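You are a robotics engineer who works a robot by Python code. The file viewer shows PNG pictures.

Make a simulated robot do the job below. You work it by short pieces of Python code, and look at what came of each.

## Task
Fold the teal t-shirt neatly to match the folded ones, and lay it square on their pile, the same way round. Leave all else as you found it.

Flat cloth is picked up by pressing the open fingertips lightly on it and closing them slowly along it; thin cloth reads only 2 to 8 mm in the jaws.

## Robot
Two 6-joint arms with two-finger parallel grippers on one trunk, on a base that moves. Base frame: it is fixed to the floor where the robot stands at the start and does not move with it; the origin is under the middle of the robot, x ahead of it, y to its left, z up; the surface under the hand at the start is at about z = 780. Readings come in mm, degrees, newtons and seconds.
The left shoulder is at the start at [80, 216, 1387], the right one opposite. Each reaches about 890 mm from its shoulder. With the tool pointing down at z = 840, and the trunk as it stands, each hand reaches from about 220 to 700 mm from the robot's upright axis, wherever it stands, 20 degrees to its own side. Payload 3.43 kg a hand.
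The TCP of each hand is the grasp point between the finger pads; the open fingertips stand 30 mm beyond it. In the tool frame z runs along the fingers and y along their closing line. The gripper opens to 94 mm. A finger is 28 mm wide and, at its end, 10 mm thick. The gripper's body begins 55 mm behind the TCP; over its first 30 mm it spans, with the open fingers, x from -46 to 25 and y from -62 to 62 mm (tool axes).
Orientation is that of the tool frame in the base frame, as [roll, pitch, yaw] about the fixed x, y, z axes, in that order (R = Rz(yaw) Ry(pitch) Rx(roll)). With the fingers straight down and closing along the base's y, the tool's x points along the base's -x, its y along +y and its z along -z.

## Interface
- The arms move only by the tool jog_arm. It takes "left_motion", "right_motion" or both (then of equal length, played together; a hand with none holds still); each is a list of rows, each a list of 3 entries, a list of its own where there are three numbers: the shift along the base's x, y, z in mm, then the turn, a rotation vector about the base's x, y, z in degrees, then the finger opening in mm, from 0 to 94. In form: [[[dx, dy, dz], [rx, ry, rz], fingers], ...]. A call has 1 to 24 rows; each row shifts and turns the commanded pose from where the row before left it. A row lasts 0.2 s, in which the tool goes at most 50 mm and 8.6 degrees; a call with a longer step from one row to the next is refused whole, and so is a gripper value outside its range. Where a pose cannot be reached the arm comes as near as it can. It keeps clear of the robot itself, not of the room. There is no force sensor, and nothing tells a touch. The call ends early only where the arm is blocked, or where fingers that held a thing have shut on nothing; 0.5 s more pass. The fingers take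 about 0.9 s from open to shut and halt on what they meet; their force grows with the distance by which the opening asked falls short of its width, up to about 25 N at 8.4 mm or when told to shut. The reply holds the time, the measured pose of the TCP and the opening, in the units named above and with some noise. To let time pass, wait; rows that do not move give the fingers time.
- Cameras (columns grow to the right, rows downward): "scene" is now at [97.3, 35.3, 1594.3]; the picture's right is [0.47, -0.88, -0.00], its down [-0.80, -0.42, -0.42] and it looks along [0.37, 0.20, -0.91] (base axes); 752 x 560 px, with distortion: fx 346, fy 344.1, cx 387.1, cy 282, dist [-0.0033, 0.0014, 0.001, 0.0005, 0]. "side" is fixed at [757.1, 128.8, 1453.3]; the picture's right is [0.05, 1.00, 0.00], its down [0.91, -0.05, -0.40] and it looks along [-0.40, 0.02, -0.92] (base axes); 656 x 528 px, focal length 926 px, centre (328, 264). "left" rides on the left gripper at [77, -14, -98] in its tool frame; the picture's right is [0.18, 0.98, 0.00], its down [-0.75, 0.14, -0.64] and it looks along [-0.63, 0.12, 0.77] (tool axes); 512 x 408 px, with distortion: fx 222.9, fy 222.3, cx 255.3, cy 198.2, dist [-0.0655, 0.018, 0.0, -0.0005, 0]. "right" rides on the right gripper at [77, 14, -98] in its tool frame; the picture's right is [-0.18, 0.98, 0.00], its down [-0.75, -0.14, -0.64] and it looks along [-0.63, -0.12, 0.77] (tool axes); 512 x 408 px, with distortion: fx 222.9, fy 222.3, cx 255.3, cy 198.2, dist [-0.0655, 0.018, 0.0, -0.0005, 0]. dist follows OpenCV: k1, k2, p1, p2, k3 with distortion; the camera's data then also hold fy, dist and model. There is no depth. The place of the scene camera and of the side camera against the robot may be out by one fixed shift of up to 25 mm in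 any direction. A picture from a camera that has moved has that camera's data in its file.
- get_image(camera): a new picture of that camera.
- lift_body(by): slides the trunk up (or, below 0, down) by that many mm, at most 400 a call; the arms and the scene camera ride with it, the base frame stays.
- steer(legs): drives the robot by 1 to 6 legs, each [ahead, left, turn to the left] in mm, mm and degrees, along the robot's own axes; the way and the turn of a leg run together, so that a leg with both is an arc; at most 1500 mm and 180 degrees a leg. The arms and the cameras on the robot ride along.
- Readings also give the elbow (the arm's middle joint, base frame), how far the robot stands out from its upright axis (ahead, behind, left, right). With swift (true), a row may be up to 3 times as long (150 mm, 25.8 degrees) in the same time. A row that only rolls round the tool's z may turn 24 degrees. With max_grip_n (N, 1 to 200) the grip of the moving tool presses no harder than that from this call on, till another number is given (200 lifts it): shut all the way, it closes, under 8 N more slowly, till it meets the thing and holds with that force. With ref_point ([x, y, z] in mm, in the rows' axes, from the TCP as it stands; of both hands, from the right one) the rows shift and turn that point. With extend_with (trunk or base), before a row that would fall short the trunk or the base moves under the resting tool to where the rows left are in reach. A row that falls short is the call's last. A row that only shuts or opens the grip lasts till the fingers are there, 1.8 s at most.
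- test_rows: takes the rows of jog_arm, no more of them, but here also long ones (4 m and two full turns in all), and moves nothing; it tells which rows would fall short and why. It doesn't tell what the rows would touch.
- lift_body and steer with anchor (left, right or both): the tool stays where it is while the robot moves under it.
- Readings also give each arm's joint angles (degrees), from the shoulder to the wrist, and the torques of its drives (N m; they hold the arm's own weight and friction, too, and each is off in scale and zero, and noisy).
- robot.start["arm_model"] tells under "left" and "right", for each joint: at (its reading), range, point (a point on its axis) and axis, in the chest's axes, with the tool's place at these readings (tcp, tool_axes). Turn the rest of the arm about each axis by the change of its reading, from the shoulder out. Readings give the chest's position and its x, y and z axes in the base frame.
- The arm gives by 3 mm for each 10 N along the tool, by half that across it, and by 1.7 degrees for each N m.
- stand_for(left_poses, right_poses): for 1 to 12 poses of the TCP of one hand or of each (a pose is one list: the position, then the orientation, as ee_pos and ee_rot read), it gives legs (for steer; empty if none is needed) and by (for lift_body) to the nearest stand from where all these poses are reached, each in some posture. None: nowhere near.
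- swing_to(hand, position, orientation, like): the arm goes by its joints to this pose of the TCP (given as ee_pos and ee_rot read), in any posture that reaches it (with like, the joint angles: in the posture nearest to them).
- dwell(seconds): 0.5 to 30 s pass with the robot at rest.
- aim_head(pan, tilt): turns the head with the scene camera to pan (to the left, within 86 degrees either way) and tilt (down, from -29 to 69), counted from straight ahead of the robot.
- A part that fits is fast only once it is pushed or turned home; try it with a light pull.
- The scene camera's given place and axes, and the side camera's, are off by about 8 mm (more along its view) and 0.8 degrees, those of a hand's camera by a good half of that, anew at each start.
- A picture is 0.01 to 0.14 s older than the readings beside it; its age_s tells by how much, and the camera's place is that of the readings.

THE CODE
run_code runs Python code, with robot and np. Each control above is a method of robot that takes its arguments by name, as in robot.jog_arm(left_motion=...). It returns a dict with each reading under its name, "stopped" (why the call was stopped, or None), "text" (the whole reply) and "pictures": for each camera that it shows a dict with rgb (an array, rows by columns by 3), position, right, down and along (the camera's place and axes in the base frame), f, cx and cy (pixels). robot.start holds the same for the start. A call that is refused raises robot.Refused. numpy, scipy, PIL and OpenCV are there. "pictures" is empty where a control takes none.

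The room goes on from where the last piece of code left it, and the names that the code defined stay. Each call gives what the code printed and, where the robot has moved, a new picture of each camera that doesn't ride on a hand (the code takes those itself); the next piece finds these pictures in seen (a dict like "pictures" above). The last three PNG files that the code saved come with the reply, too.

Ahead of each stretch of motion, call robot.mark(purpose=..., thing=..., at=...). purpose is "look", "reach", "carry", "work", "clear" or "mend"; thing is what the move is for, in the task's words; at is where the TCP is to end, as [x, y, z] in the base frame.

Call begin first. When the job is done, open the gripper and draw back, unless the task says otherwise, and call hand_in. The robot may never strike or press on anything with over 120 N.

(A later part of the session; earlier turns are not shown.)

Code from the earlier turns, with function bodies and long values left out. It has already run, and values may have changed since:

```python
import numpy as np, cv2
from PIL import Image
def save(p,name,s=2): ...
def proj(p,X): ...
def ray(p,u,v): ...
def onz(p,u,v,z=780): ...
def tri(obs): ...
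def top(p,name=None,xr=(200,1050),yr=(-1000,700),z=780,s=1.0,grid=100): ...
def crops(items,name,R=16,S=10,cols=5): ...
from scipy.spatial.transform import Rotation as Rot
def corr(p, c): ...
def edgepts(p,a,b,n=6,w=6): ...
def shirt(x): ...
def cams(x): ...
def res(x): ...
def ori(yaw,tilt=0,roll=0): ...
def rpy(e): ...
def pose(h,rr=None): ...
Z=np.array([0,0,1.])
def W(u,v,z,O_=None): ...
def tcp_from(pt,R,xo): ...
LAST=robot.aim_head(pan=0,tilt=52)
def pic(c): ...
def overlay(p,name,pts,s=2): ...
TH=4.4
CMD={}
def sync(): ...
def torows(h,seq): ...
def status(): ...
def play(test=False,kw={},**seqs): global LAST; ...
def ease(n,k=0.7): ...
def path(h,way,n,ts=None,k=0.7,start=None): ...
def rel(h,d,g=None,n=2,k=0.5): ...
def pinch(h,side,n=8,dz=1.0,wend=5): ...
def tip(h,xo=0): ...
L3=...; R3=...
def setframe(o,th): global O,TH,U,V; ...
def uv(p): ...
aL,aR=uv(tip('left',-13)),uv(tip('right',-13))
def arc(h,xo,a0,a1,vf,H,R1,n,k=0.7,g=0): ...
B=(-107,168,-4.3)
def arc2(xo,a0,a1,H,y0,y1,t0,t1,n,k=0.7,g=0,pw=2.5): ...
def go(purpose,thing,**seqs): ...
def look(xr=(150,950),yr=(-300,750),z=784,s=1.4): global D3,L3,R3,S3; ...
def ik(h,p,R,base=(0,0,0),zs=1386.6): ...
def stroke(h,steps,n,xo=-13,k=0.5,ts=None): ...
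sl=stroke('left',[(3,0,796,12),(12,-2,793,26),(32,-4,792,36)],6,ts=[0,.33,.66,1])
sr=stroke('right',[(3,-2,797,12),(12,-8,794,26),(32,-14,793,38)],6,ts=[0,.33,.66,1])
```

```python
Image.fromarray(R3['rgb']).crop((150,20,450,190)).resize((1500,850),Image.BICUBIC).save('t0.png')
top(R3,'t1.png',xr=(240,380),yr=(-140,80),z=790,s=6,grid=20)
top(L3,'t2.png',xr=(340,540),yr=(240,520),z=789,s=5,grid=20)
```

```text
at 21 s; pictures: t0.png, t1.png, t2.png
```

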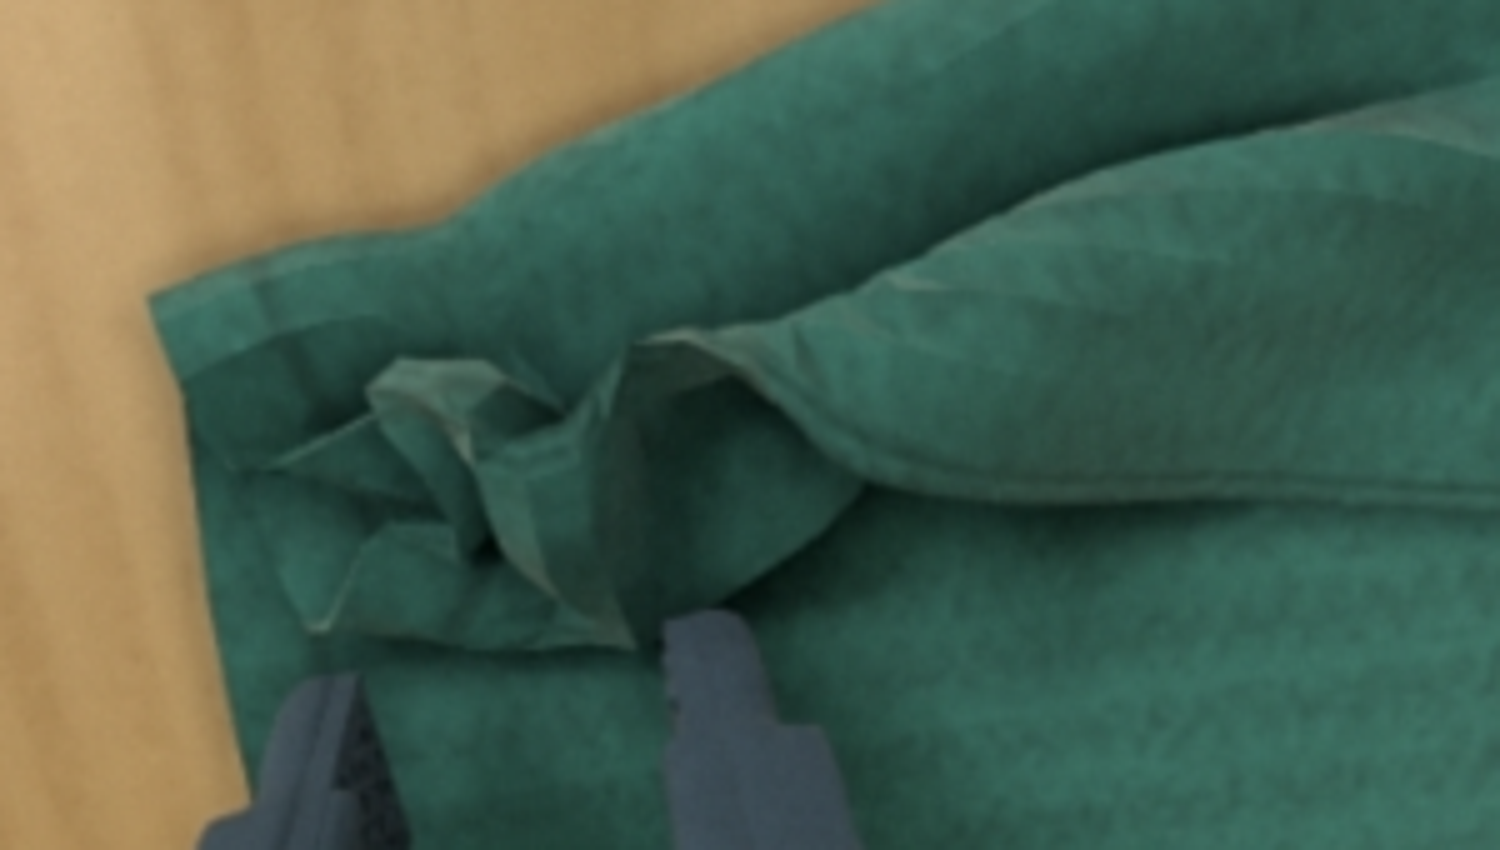

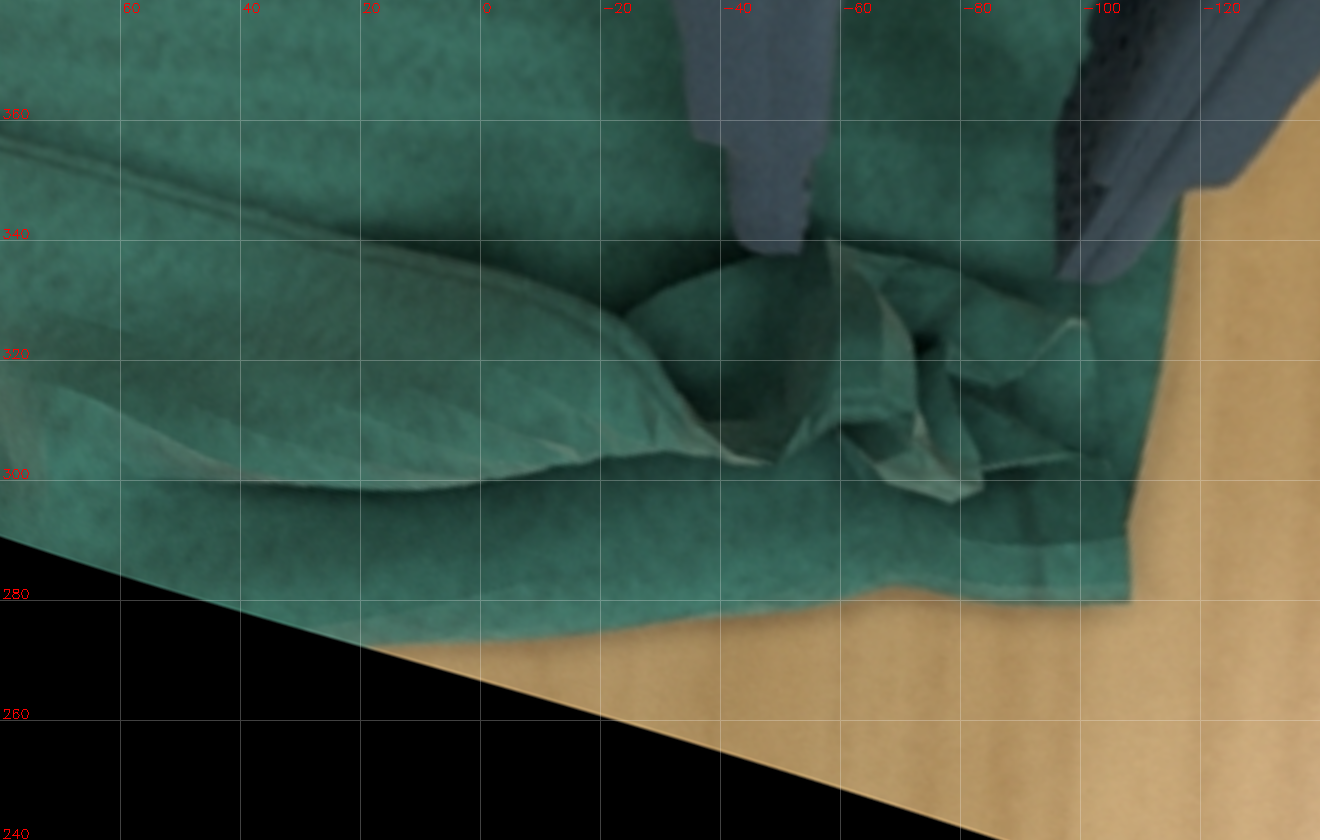

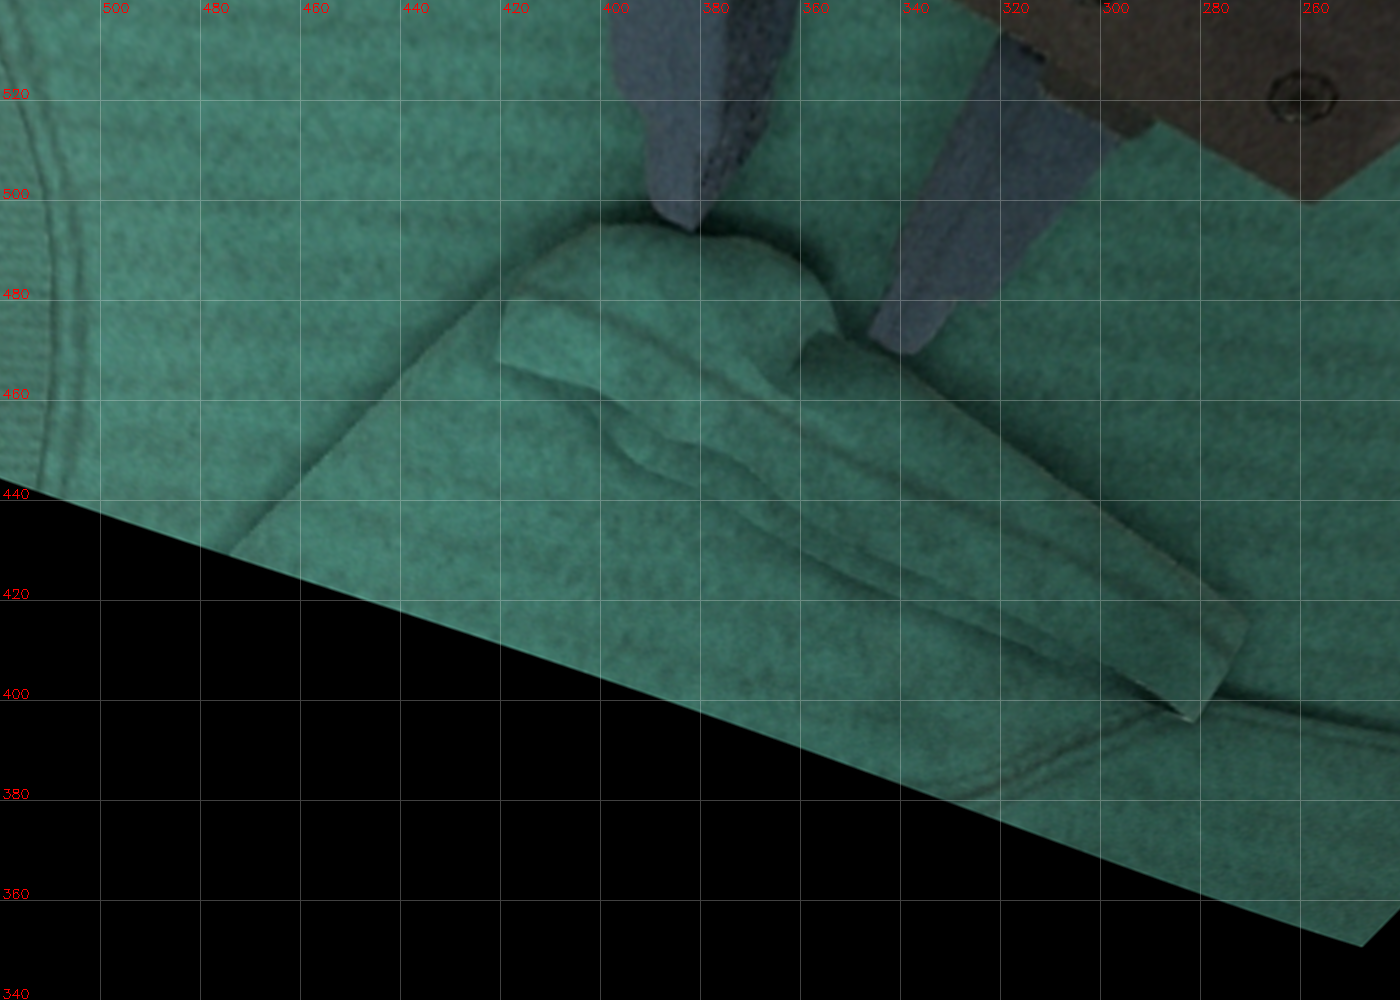

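```python
La,Ra=L3,R3
RLs=ori(-27.4,3); RRs=ori(-16,-3)
fL=np.array([0.888,-0.46,0]); 
sL=np.array([432,351,803.])-26*fL; sR=np.array([272,-58,806.])
sl=path('left',[(tcp_from(np.array([465,345,822.]),ori(-29,12),0),ori(-29,12),55),(tcp_from(sL+[8,0,14],RLs,0),RLs,66),(tcp_from(sL,RLs,0),RLs,66)],8,ts=[0,.35,.75,1])
sr=path('right',[(tcp_from(np.array([338,-72,834.]),ori(-9,12),0),ori(-9,12),32),(tcp_from(sR+[6,0,27],RRs,0),RRs,28),(tcp_from(sR,RRs,0),RRs,28)],8,ts=[0,.35,.72,1])
if go('mend','turned-back cuff and hem corner of the teal t-shirt',left=sl,right=sr):
    look(); Image.fromarray(np.hstack([L3['rgb'],R3['rgb']])).resize((2048,816),Image.BICUBIC).save('t1.png')
```

```text
rows [(8, 28, np.float64(3.9)), (8, 38, np.float64(7.7))]
left [411.  361.4 832.2] err [ 0.7 -0.8 -0.8] rot [-0.2  0.2 -0.1] w 67.1 tq [-0.01, 13.11, 0.02, 6.43, -0.02, 0.07, 0.04]
right [269.4 -57.  836.1] err [-1.1  0.6  0.1] rot [-0.6 -1.8 -0. ] w 28.9 tq [0.53, 6.36, -0.16, 7.73, 0.06, 0.0, 0.04]
t 23.5 stopped None chest [-106.7, 169.1, 1386.4] [-106.2, 163.9, -4.0]
at 23 s; pictures: scene, side, t0.png, t2.png
```

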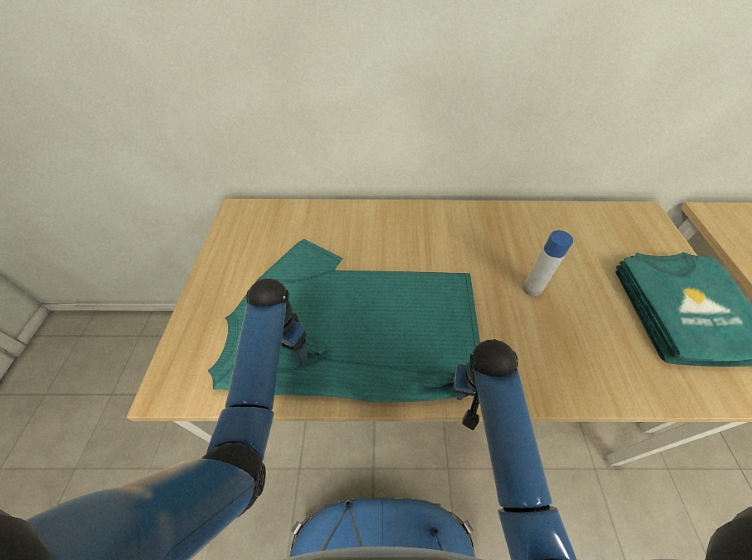

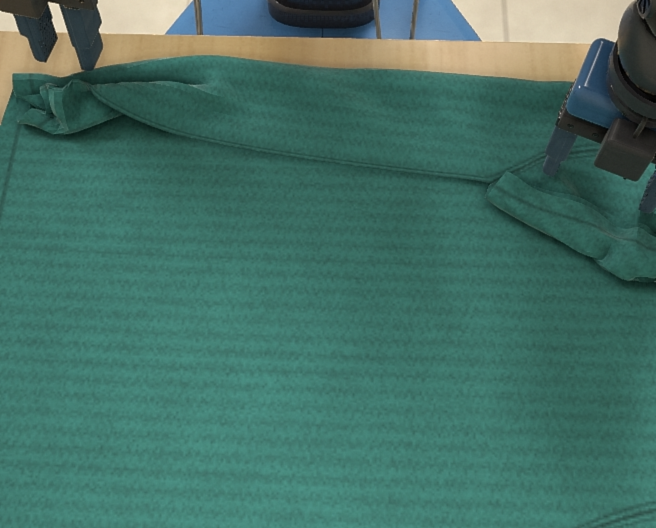

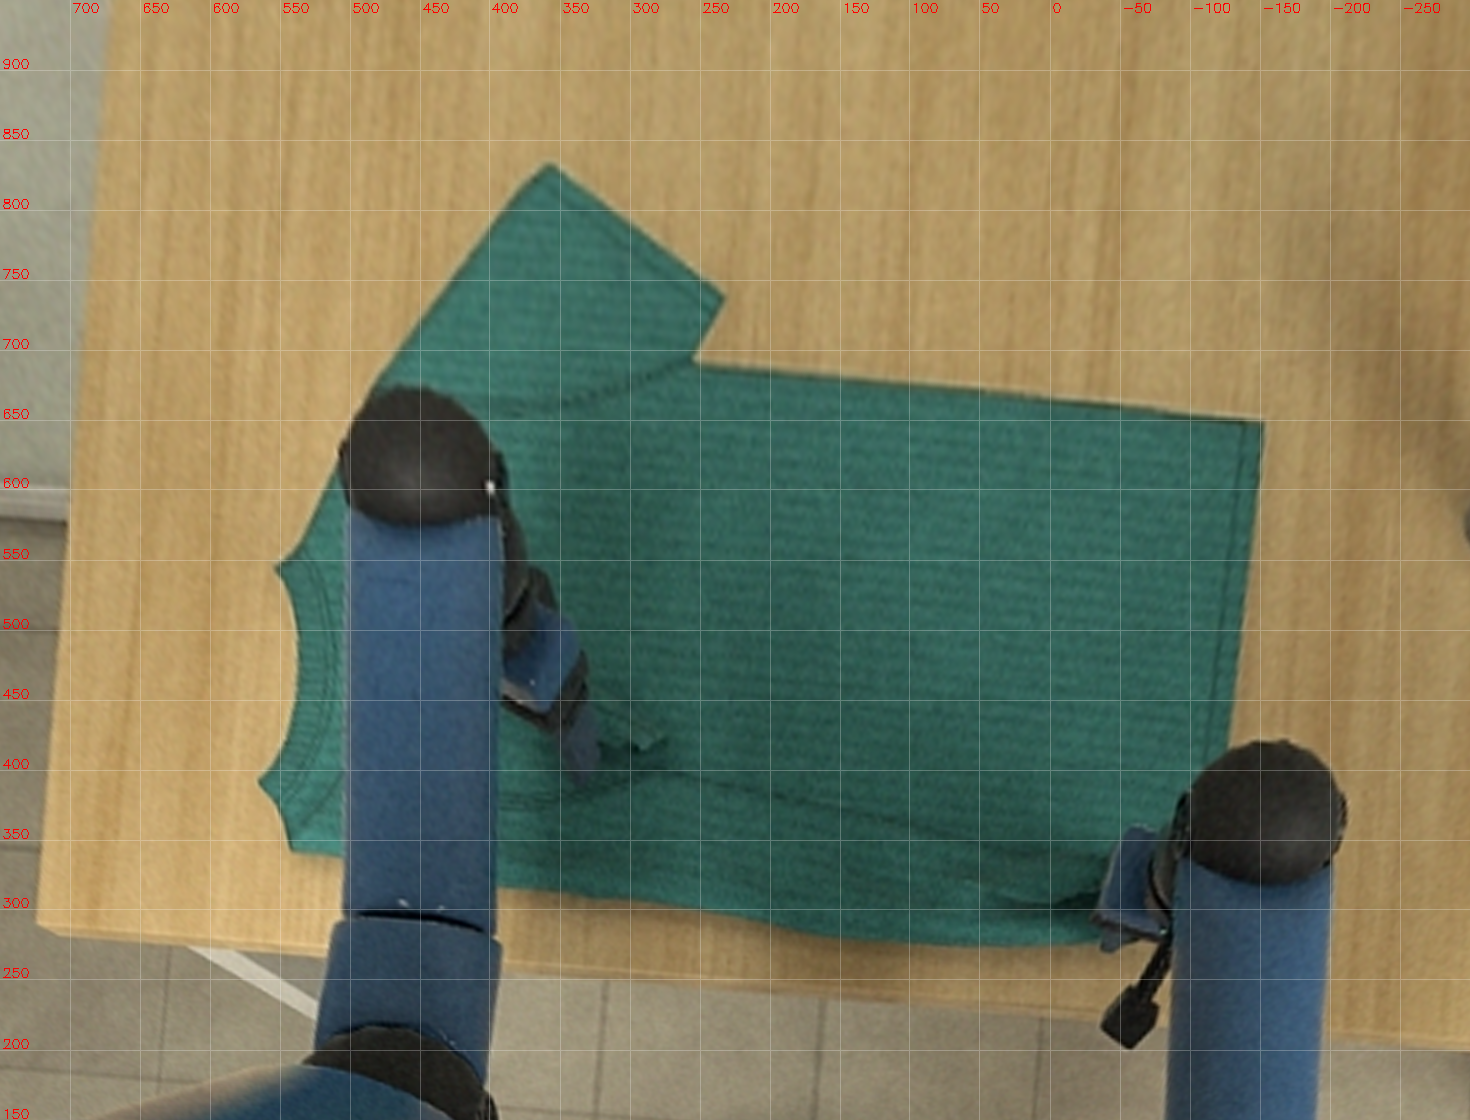

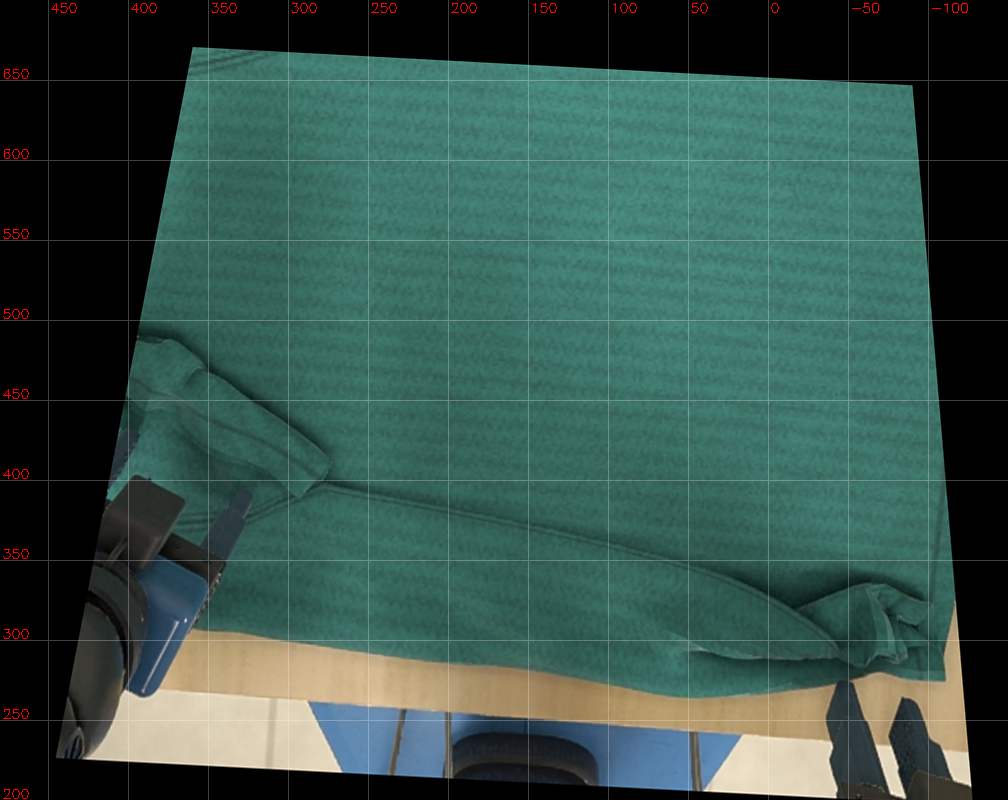

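```python
Image.fromarray(L3['rgb']).crop((60,20,460,240)).resize((1600,880),Image.BICUBIC).save('h1.png')
Image.fromarray(R3['rgb']).crop((100,60,420,240)).resize((1600,900),Image.BICUBIC).save('h2.png')
print(L3['position'],R3['position'],La['position'],Ra['position'])
```

```text
[336.6 378.9 943.2] [190.8 -18.6 925.9] [458.6 354.2 951.7] [324.6 -56.3 945.2]
at 23 s; pictures: h1.png, h2.png
```

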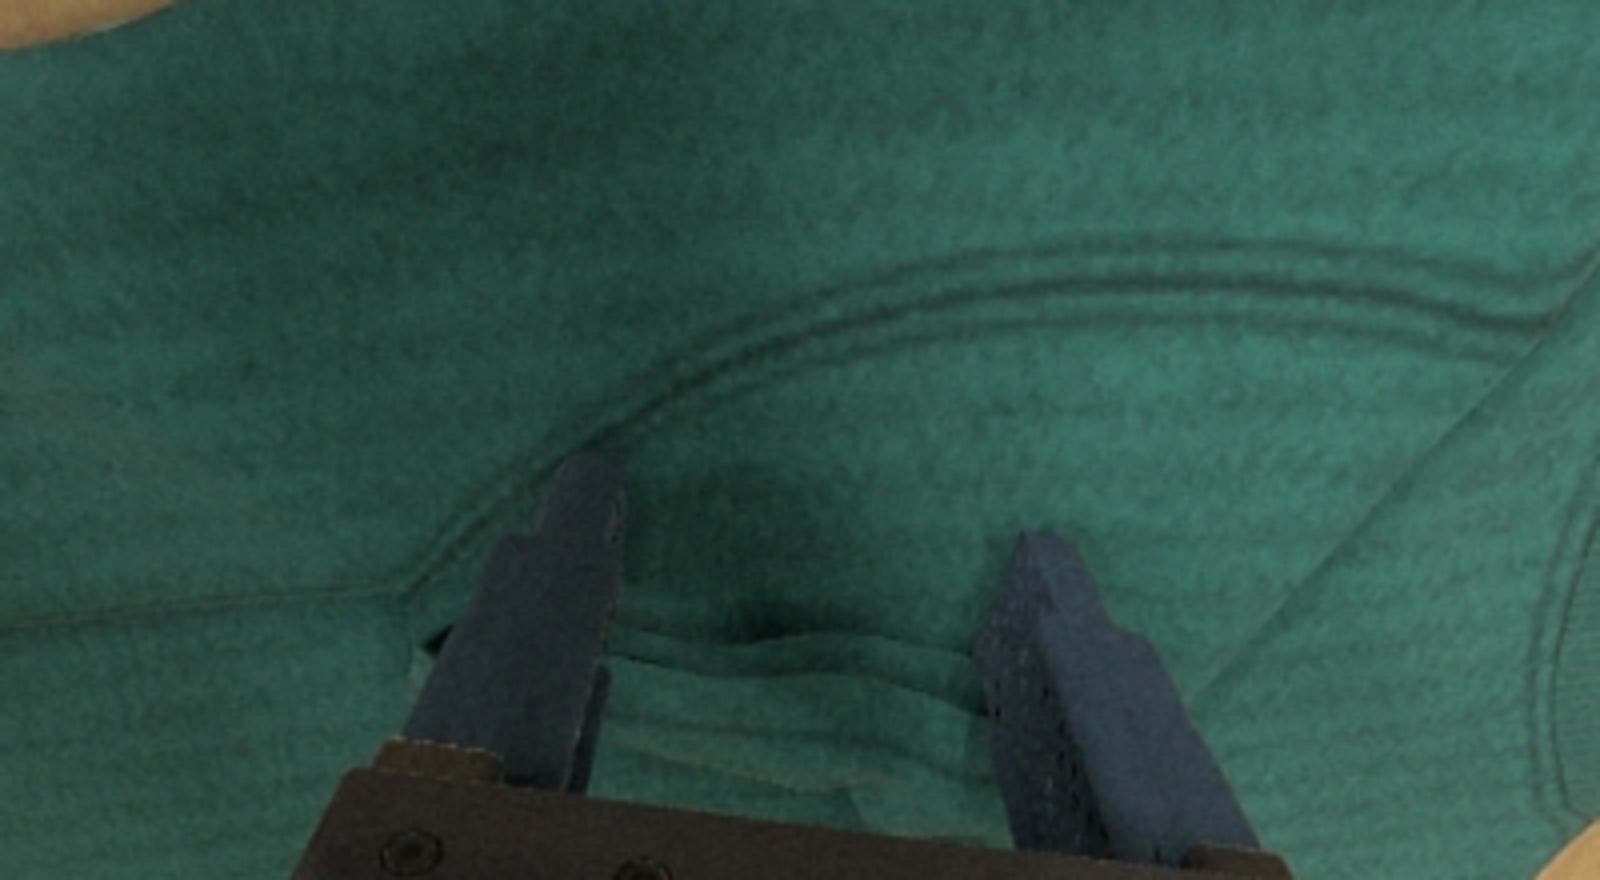

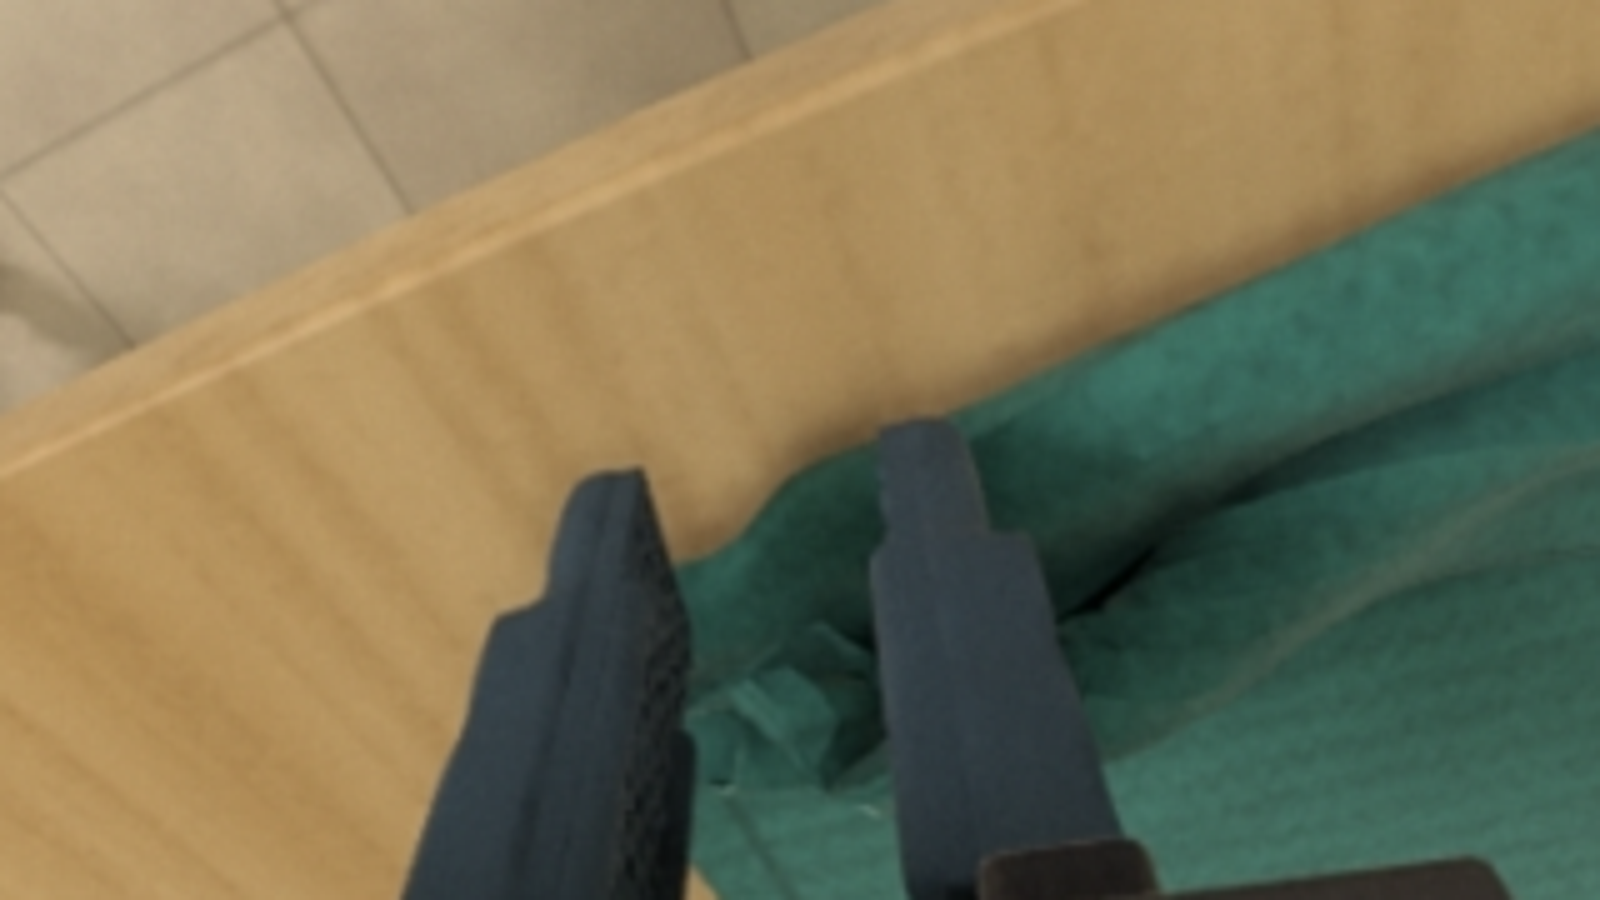

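```python
print(tri([(R3,247.6,196.6),(Ra,223.6,96.6)]), tri([(R3,263.6,184),(Ra,250,92)]))
print(tri([(R3,247.6,196.6),(D3,41,85)]),tri([(Ra,277.5,88.3),(D3,78,80)]))
print(tri([(L3,159.6,168.4),(D3,487,182)]))
def sweepz(p,q,x0,y0,r=12,zs=np.arange(778,815,1.)):
    g=np.arange(-r,r,.5); X,Y=np.meshgrid(x0+g,y0+g); sc=[]
    for z in zs:
        Wd=np.stack([X,Y,np.full_like(X,z)],-1); a=[]
        for c in (p,q):
            uv_=proj(c,Wd).astype(np.float32); i=cv2.remap(c['rgb'][...,1].astype(np.float32),uv_[...,0],uv_[...,1],cv2.INTER_LINEAR); i=cv2.GaussianBlur(i,(0,0),1.5)-cv2.GaussianBlur(i,(0,0),8); a.append(i/np.linalg.norm(i))
        sc.append((a[0]*a[1]).sum())
    return zs[np.argmax(sc)],round(max(sc),2)
for xy in [(386,310),(380,325),(385,305),(440,372),(445,380),(420,400),(410,350)]: print(xy,sweepz(La,L3,*xy,r=9))
```

```text
(array([300.2, -80.5, 798.6]), [array([-1.2,  0.4]), array([1.7, 0.1])]) (array([300.6, -65.3, 790.5]), [array([-0.3,  0.1]), array([0.3, 0. ])])
(array([299.1, -79.6, 800.2]), [array([-0.9,  0.5]), array([1. , 0.2])]) (array([305.5, -48. , 813.4]), [array([ 2. , -2.2]), array([-1.6,  1. ])])
(array([399.7, 277. , 784.9]), [array([-1.4, -0.4]), array([1.1, 0.9])])
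(386, 310) (np.float64(787.0), np.float32(0.46))
(380, 325) (np.float64(802.0), np.float32(0.07))
(385, 305) (np.float64(787.0), np.float32(0.75))
(440, 372) (np.float64(791.0), np.float32(0.71))
(445, 380) (np.float64(778.0), np.float32(0.35))
(420, 400) (np.float64(787.0), np.float32(0.38))
(410, 350) (np.float64(786.0), np.float32(0.44))
at 23 s; pictures: none, as the robot has not moved
```

```python
sl=stroke('left',[(4,0,789.5,66),(15,0,788,66),(75,0,788,66)],8,ts=[0,.22,.36,1],k=.4)
sr=stroke('right',[(2,0,793,28),(14,-1,789.5,28),(70,-5,789,28)],8,ts=[0,.22,.36,1],k=.4)
def hands(name='h1.png',box=(40,0,480,260),s=2.2):
    global L3,R3
    L3=pic('left');R3=pic('right')
    im=np.hstack([L3['rgb'][box[1]:box[3],box[0]:box[2]],R3['rgb'][box[1]:box[3],box[0]:box[2]]])
    Image.fromarray(cv2.resize(im,None,fx=s,fy=s,interpolation=cv2.INTER_CUBIC)).save(name)
if go('mend','turned-back cuff and hem corner of the teal t-shirt',left=sl,right=sr): hands()
```

```text
rows [(8, 14, np.float64(0.0)), (8, 13, np.float64(0.0))]
left [477.7 326.5 818.3] err [ 0.8 -1.2 -0.3] rot [-0.2  0.2 -0.1] w 65.9 tq [-0.02, 15.59, 0.21, 6.71, 0.02, 0.05, -0.01]
right [335.4 -81.5 818.4] err [-1.   0.2  0.1] rot [-0.5 -1.8 -0.1] w 27.7 tq [0.06, 8.59, 0.16, 7.59, -0.07, 0.1, 0.07]
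t 25.6 stopped None chest [-106.8, 169.1, 1386.4] [-106.2, 163.9, -4.0]
at 26 s; pictures: scene, side, h1.png
```

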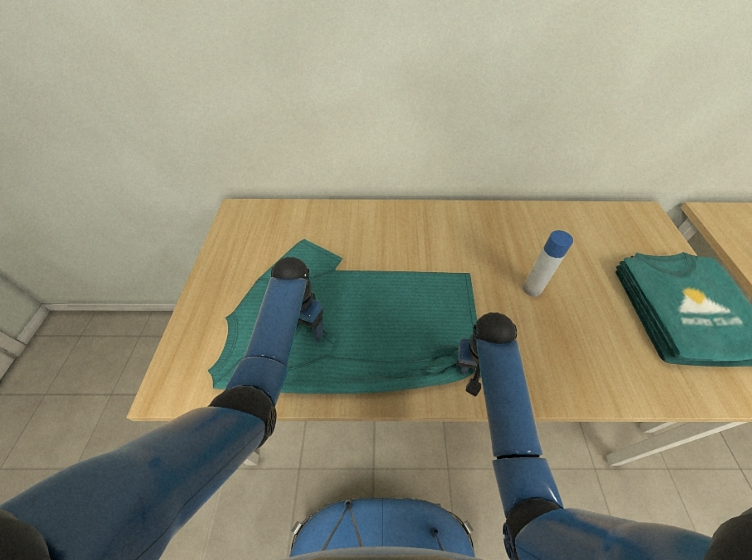

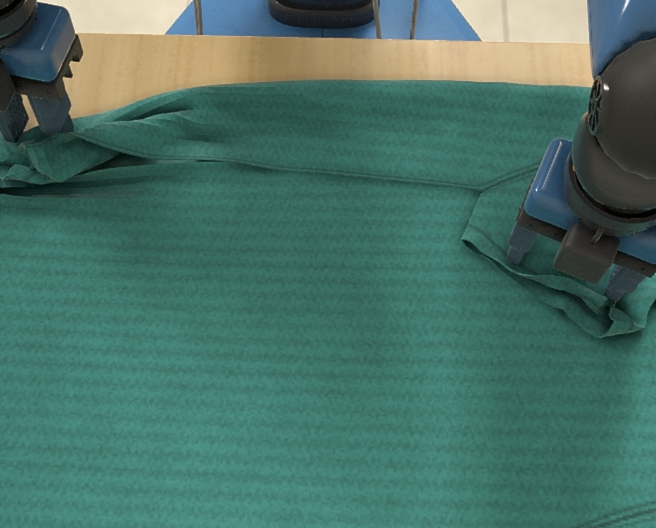

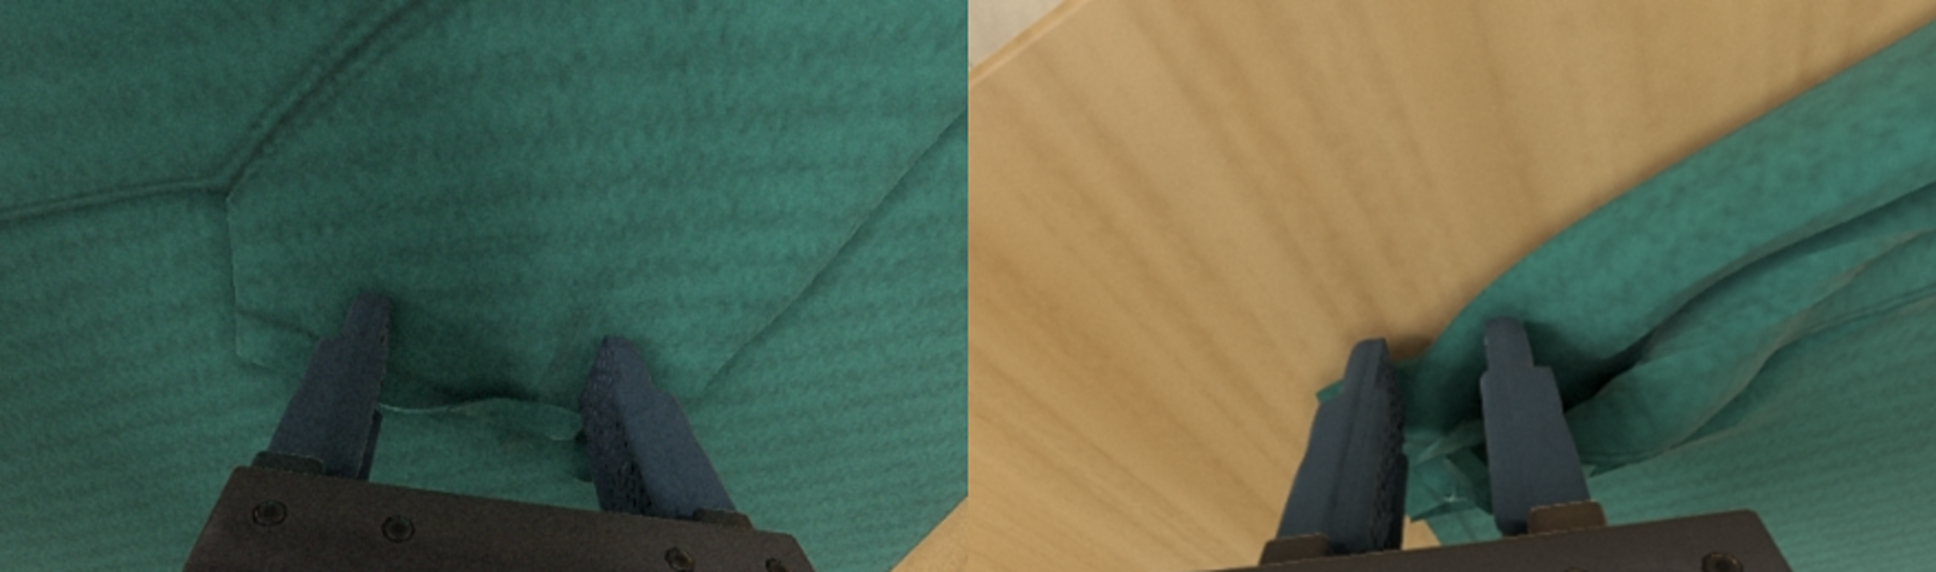

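```python
D3=pic('side');S3=pic('scene')
Image.fromarray(D3['rgb']).crop((0,40,300,240)).resize((1500,1000),Image.BICUBIC).save('a.png')
top(S3,'b.png',xr=(200,720),yr=(-220,620),z=785,s=2,grid=50)
top(R3,'c.png',xr=(240,420),yr=(-160,140),z=787,s=5,grid=20)
```

```text
at 26 s; pictures: a.png, b.png, c.png
```

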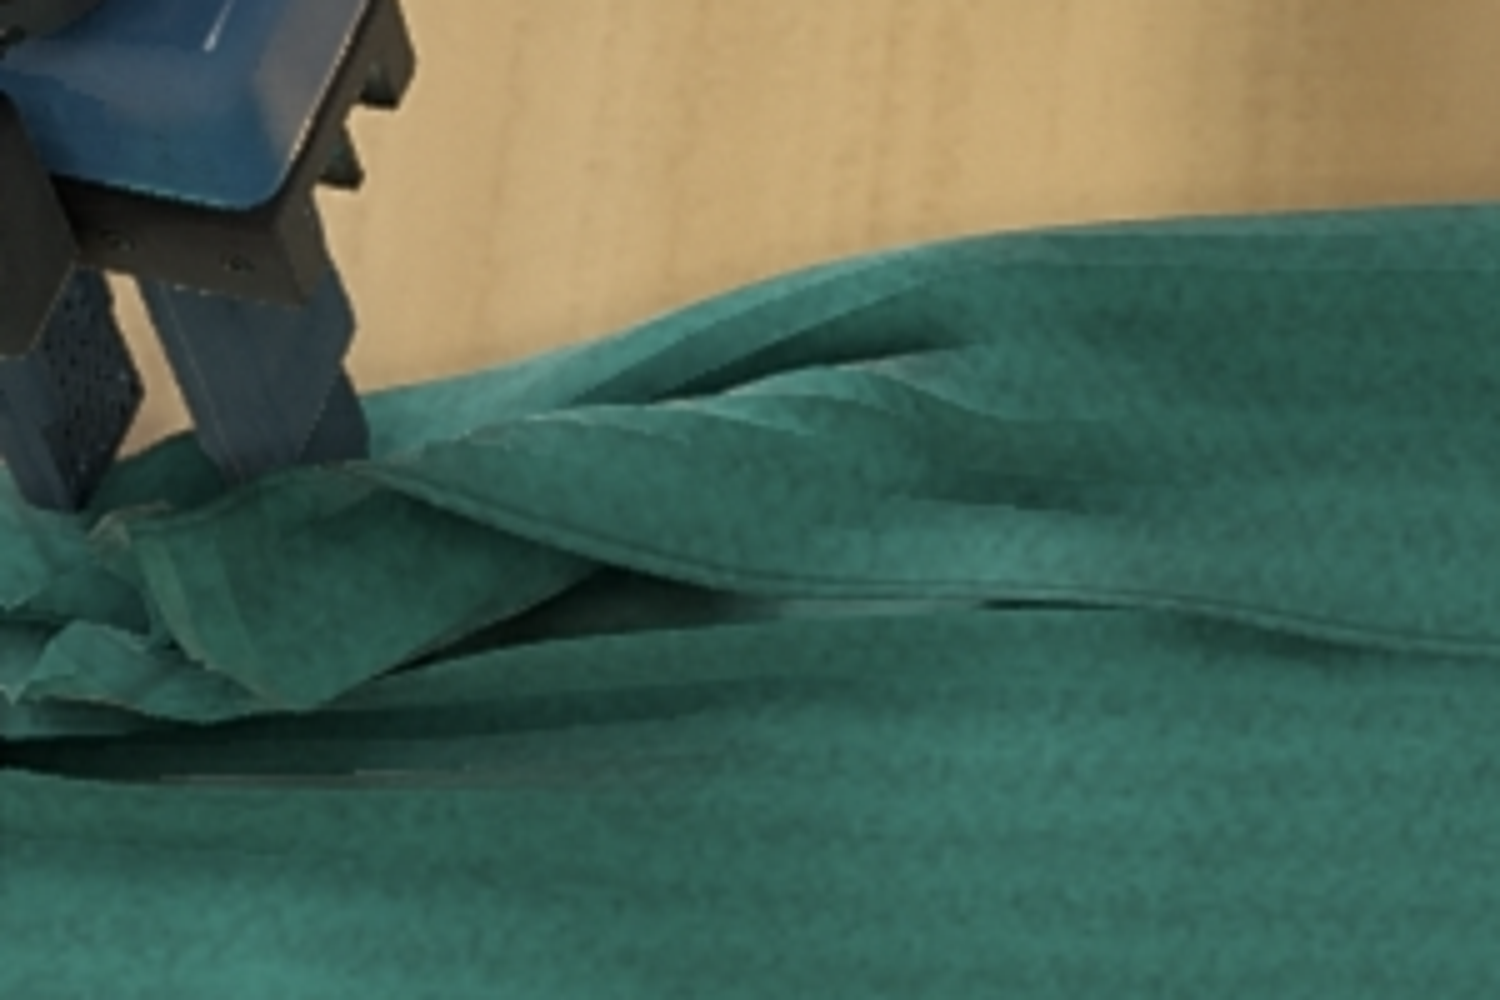

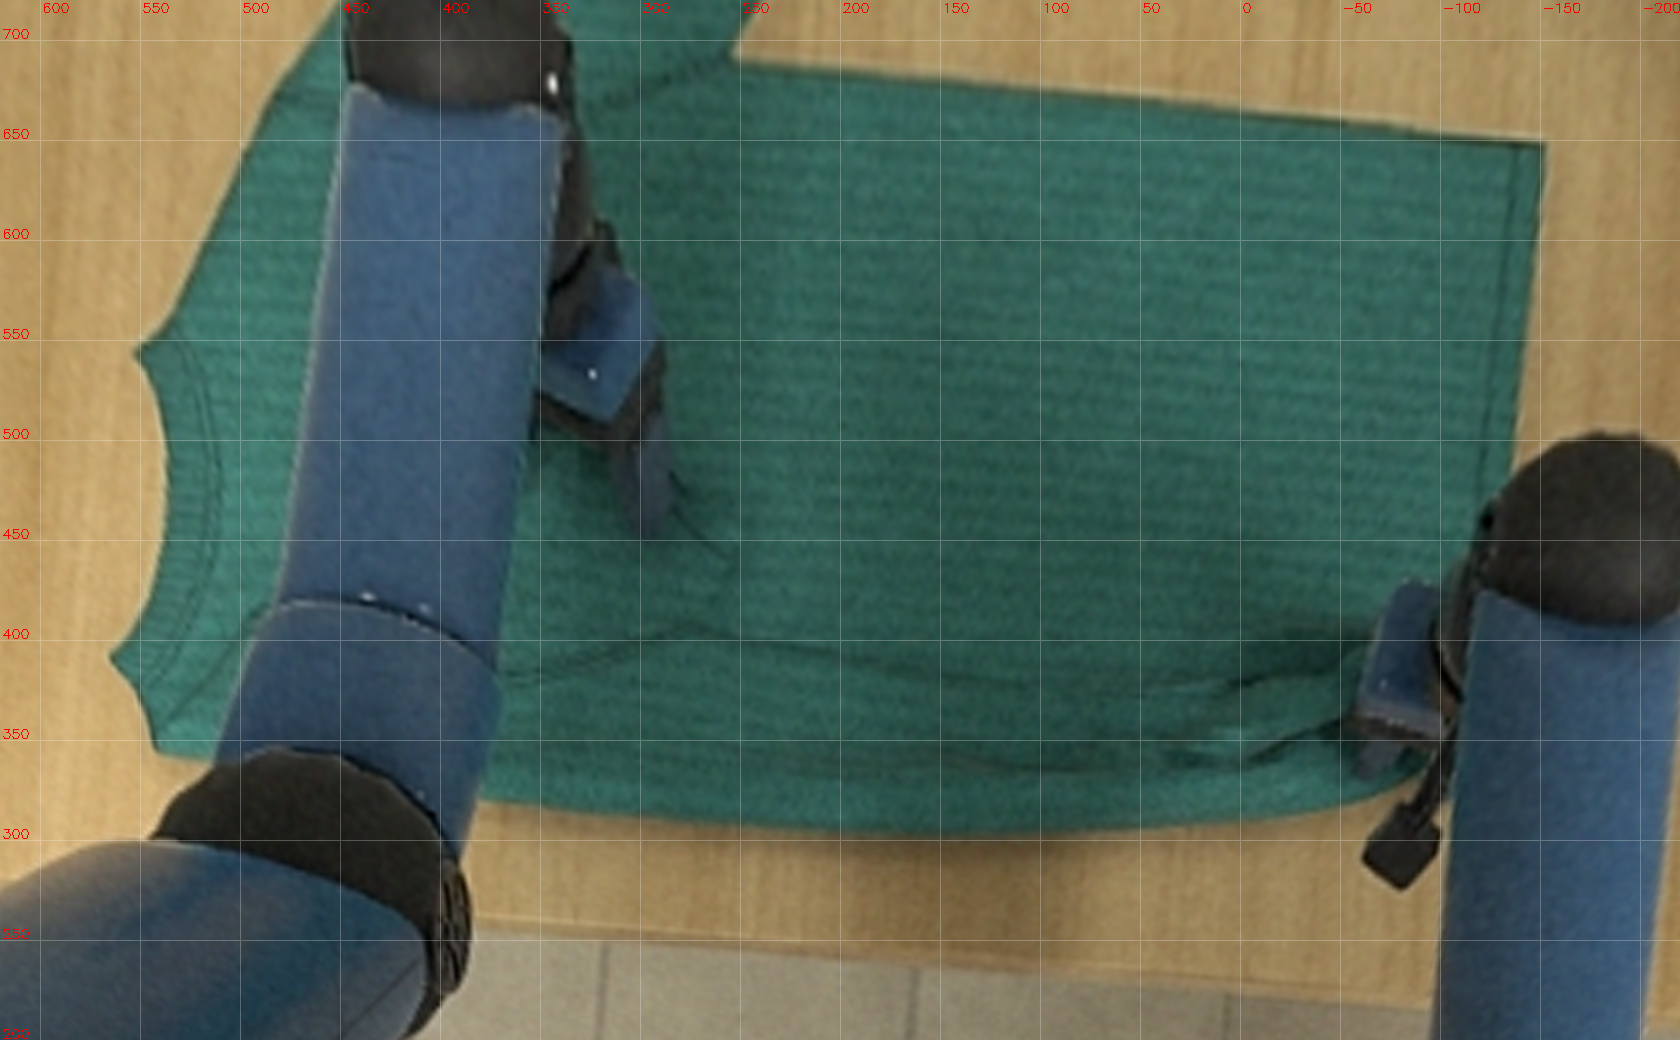

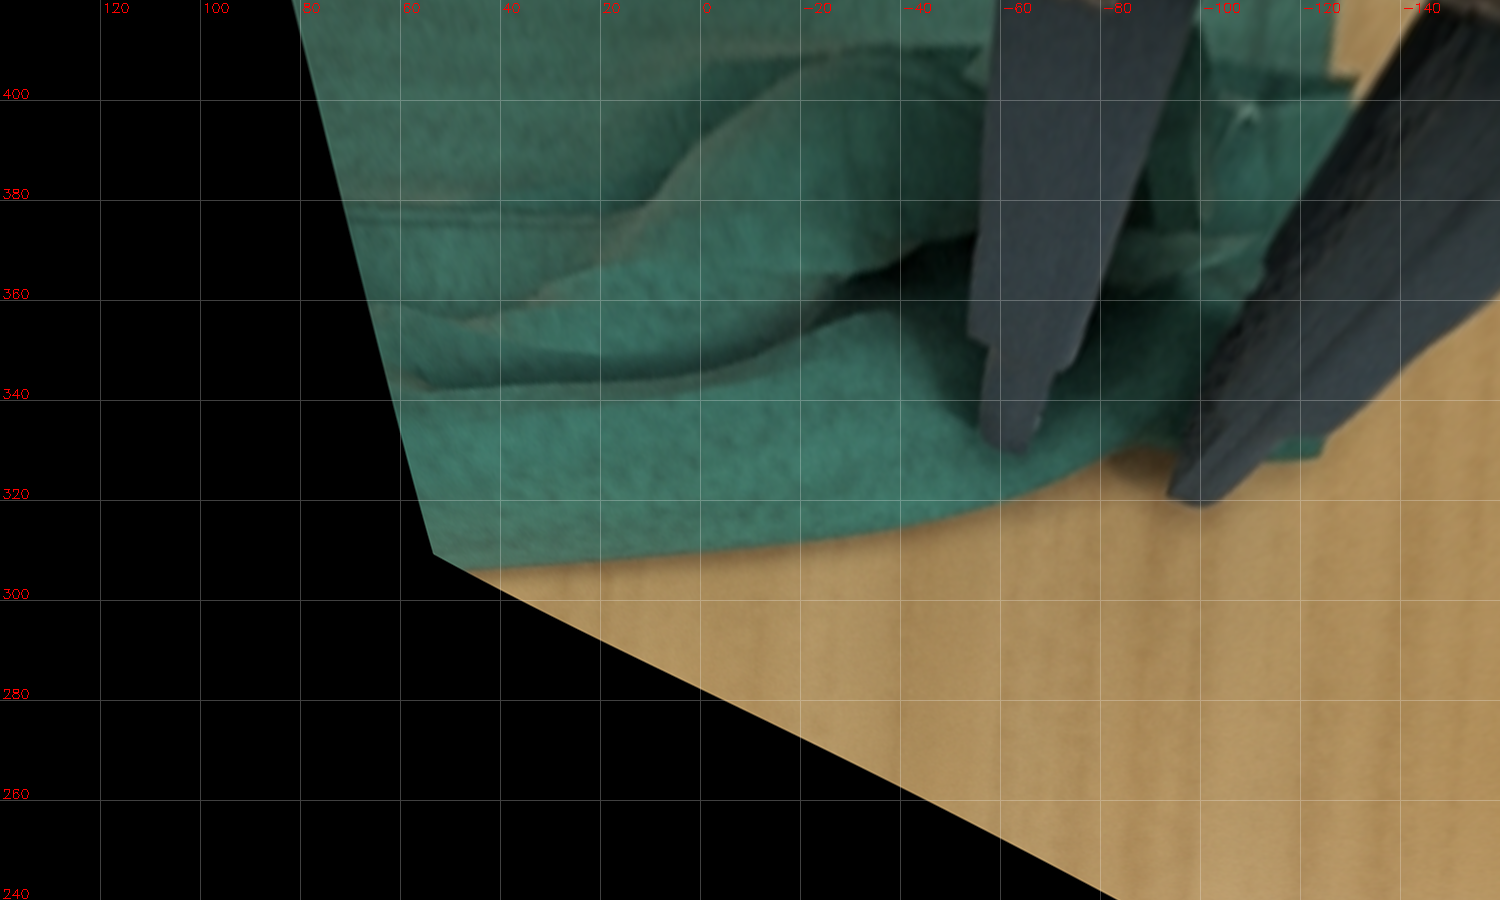

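```python
sl=stroke('left',[(12,0,788,66),(44,0,788,66),(56,0,825,66)],9,ts=[0,.2,.72,1],k=.4)
sr=stroke('right',[(0,0,786,28),(-58,0,786,28),(-56,-4,830,40)],9,ts=[0,.15,.74,1],k=.4)
if go('mend','shoved hem corner of the teal t-shirt',right=sr,left=sl):
    hands(); D3=pic('side');S3=pic('scene')
    Image.fromarray(D3['rgb']).crop((0,20,300,220)).resize((1500,1000),Image.BICUBIC).save('a.png')
    top(S3,'b.png',xr=(200,720),yr=(-220,620),z=785,s=2,grid=50)
```

```text
rows [(9, 20, np.float64(0.0)), (9, 17, np.float64(0.0))]
left [527.3 300.5 855.4] err [ 0.7 -1.5 -0.2] rot [-0.2  0.2 -0.1] w 65.9 tq [-0.3, 19.17, 0.1, 6.34, -0.02, -0.04, 0.03]
right [280.9 -70.4 859.8] err [-0.6 -0.3  0.5] rot [-0.6 -1.8 -0.1] w 39.8 tq [-0.32, 6.14, 0.42, 7.42, -0.01, 0.01, 0.07]
t 27.9 stopped None chest [-106.5, 169.0, 1386.4] [-106.2, 163.9, -4.0]
at 28 s; pictures: scene, side, h1.png, a.png, b.png
```

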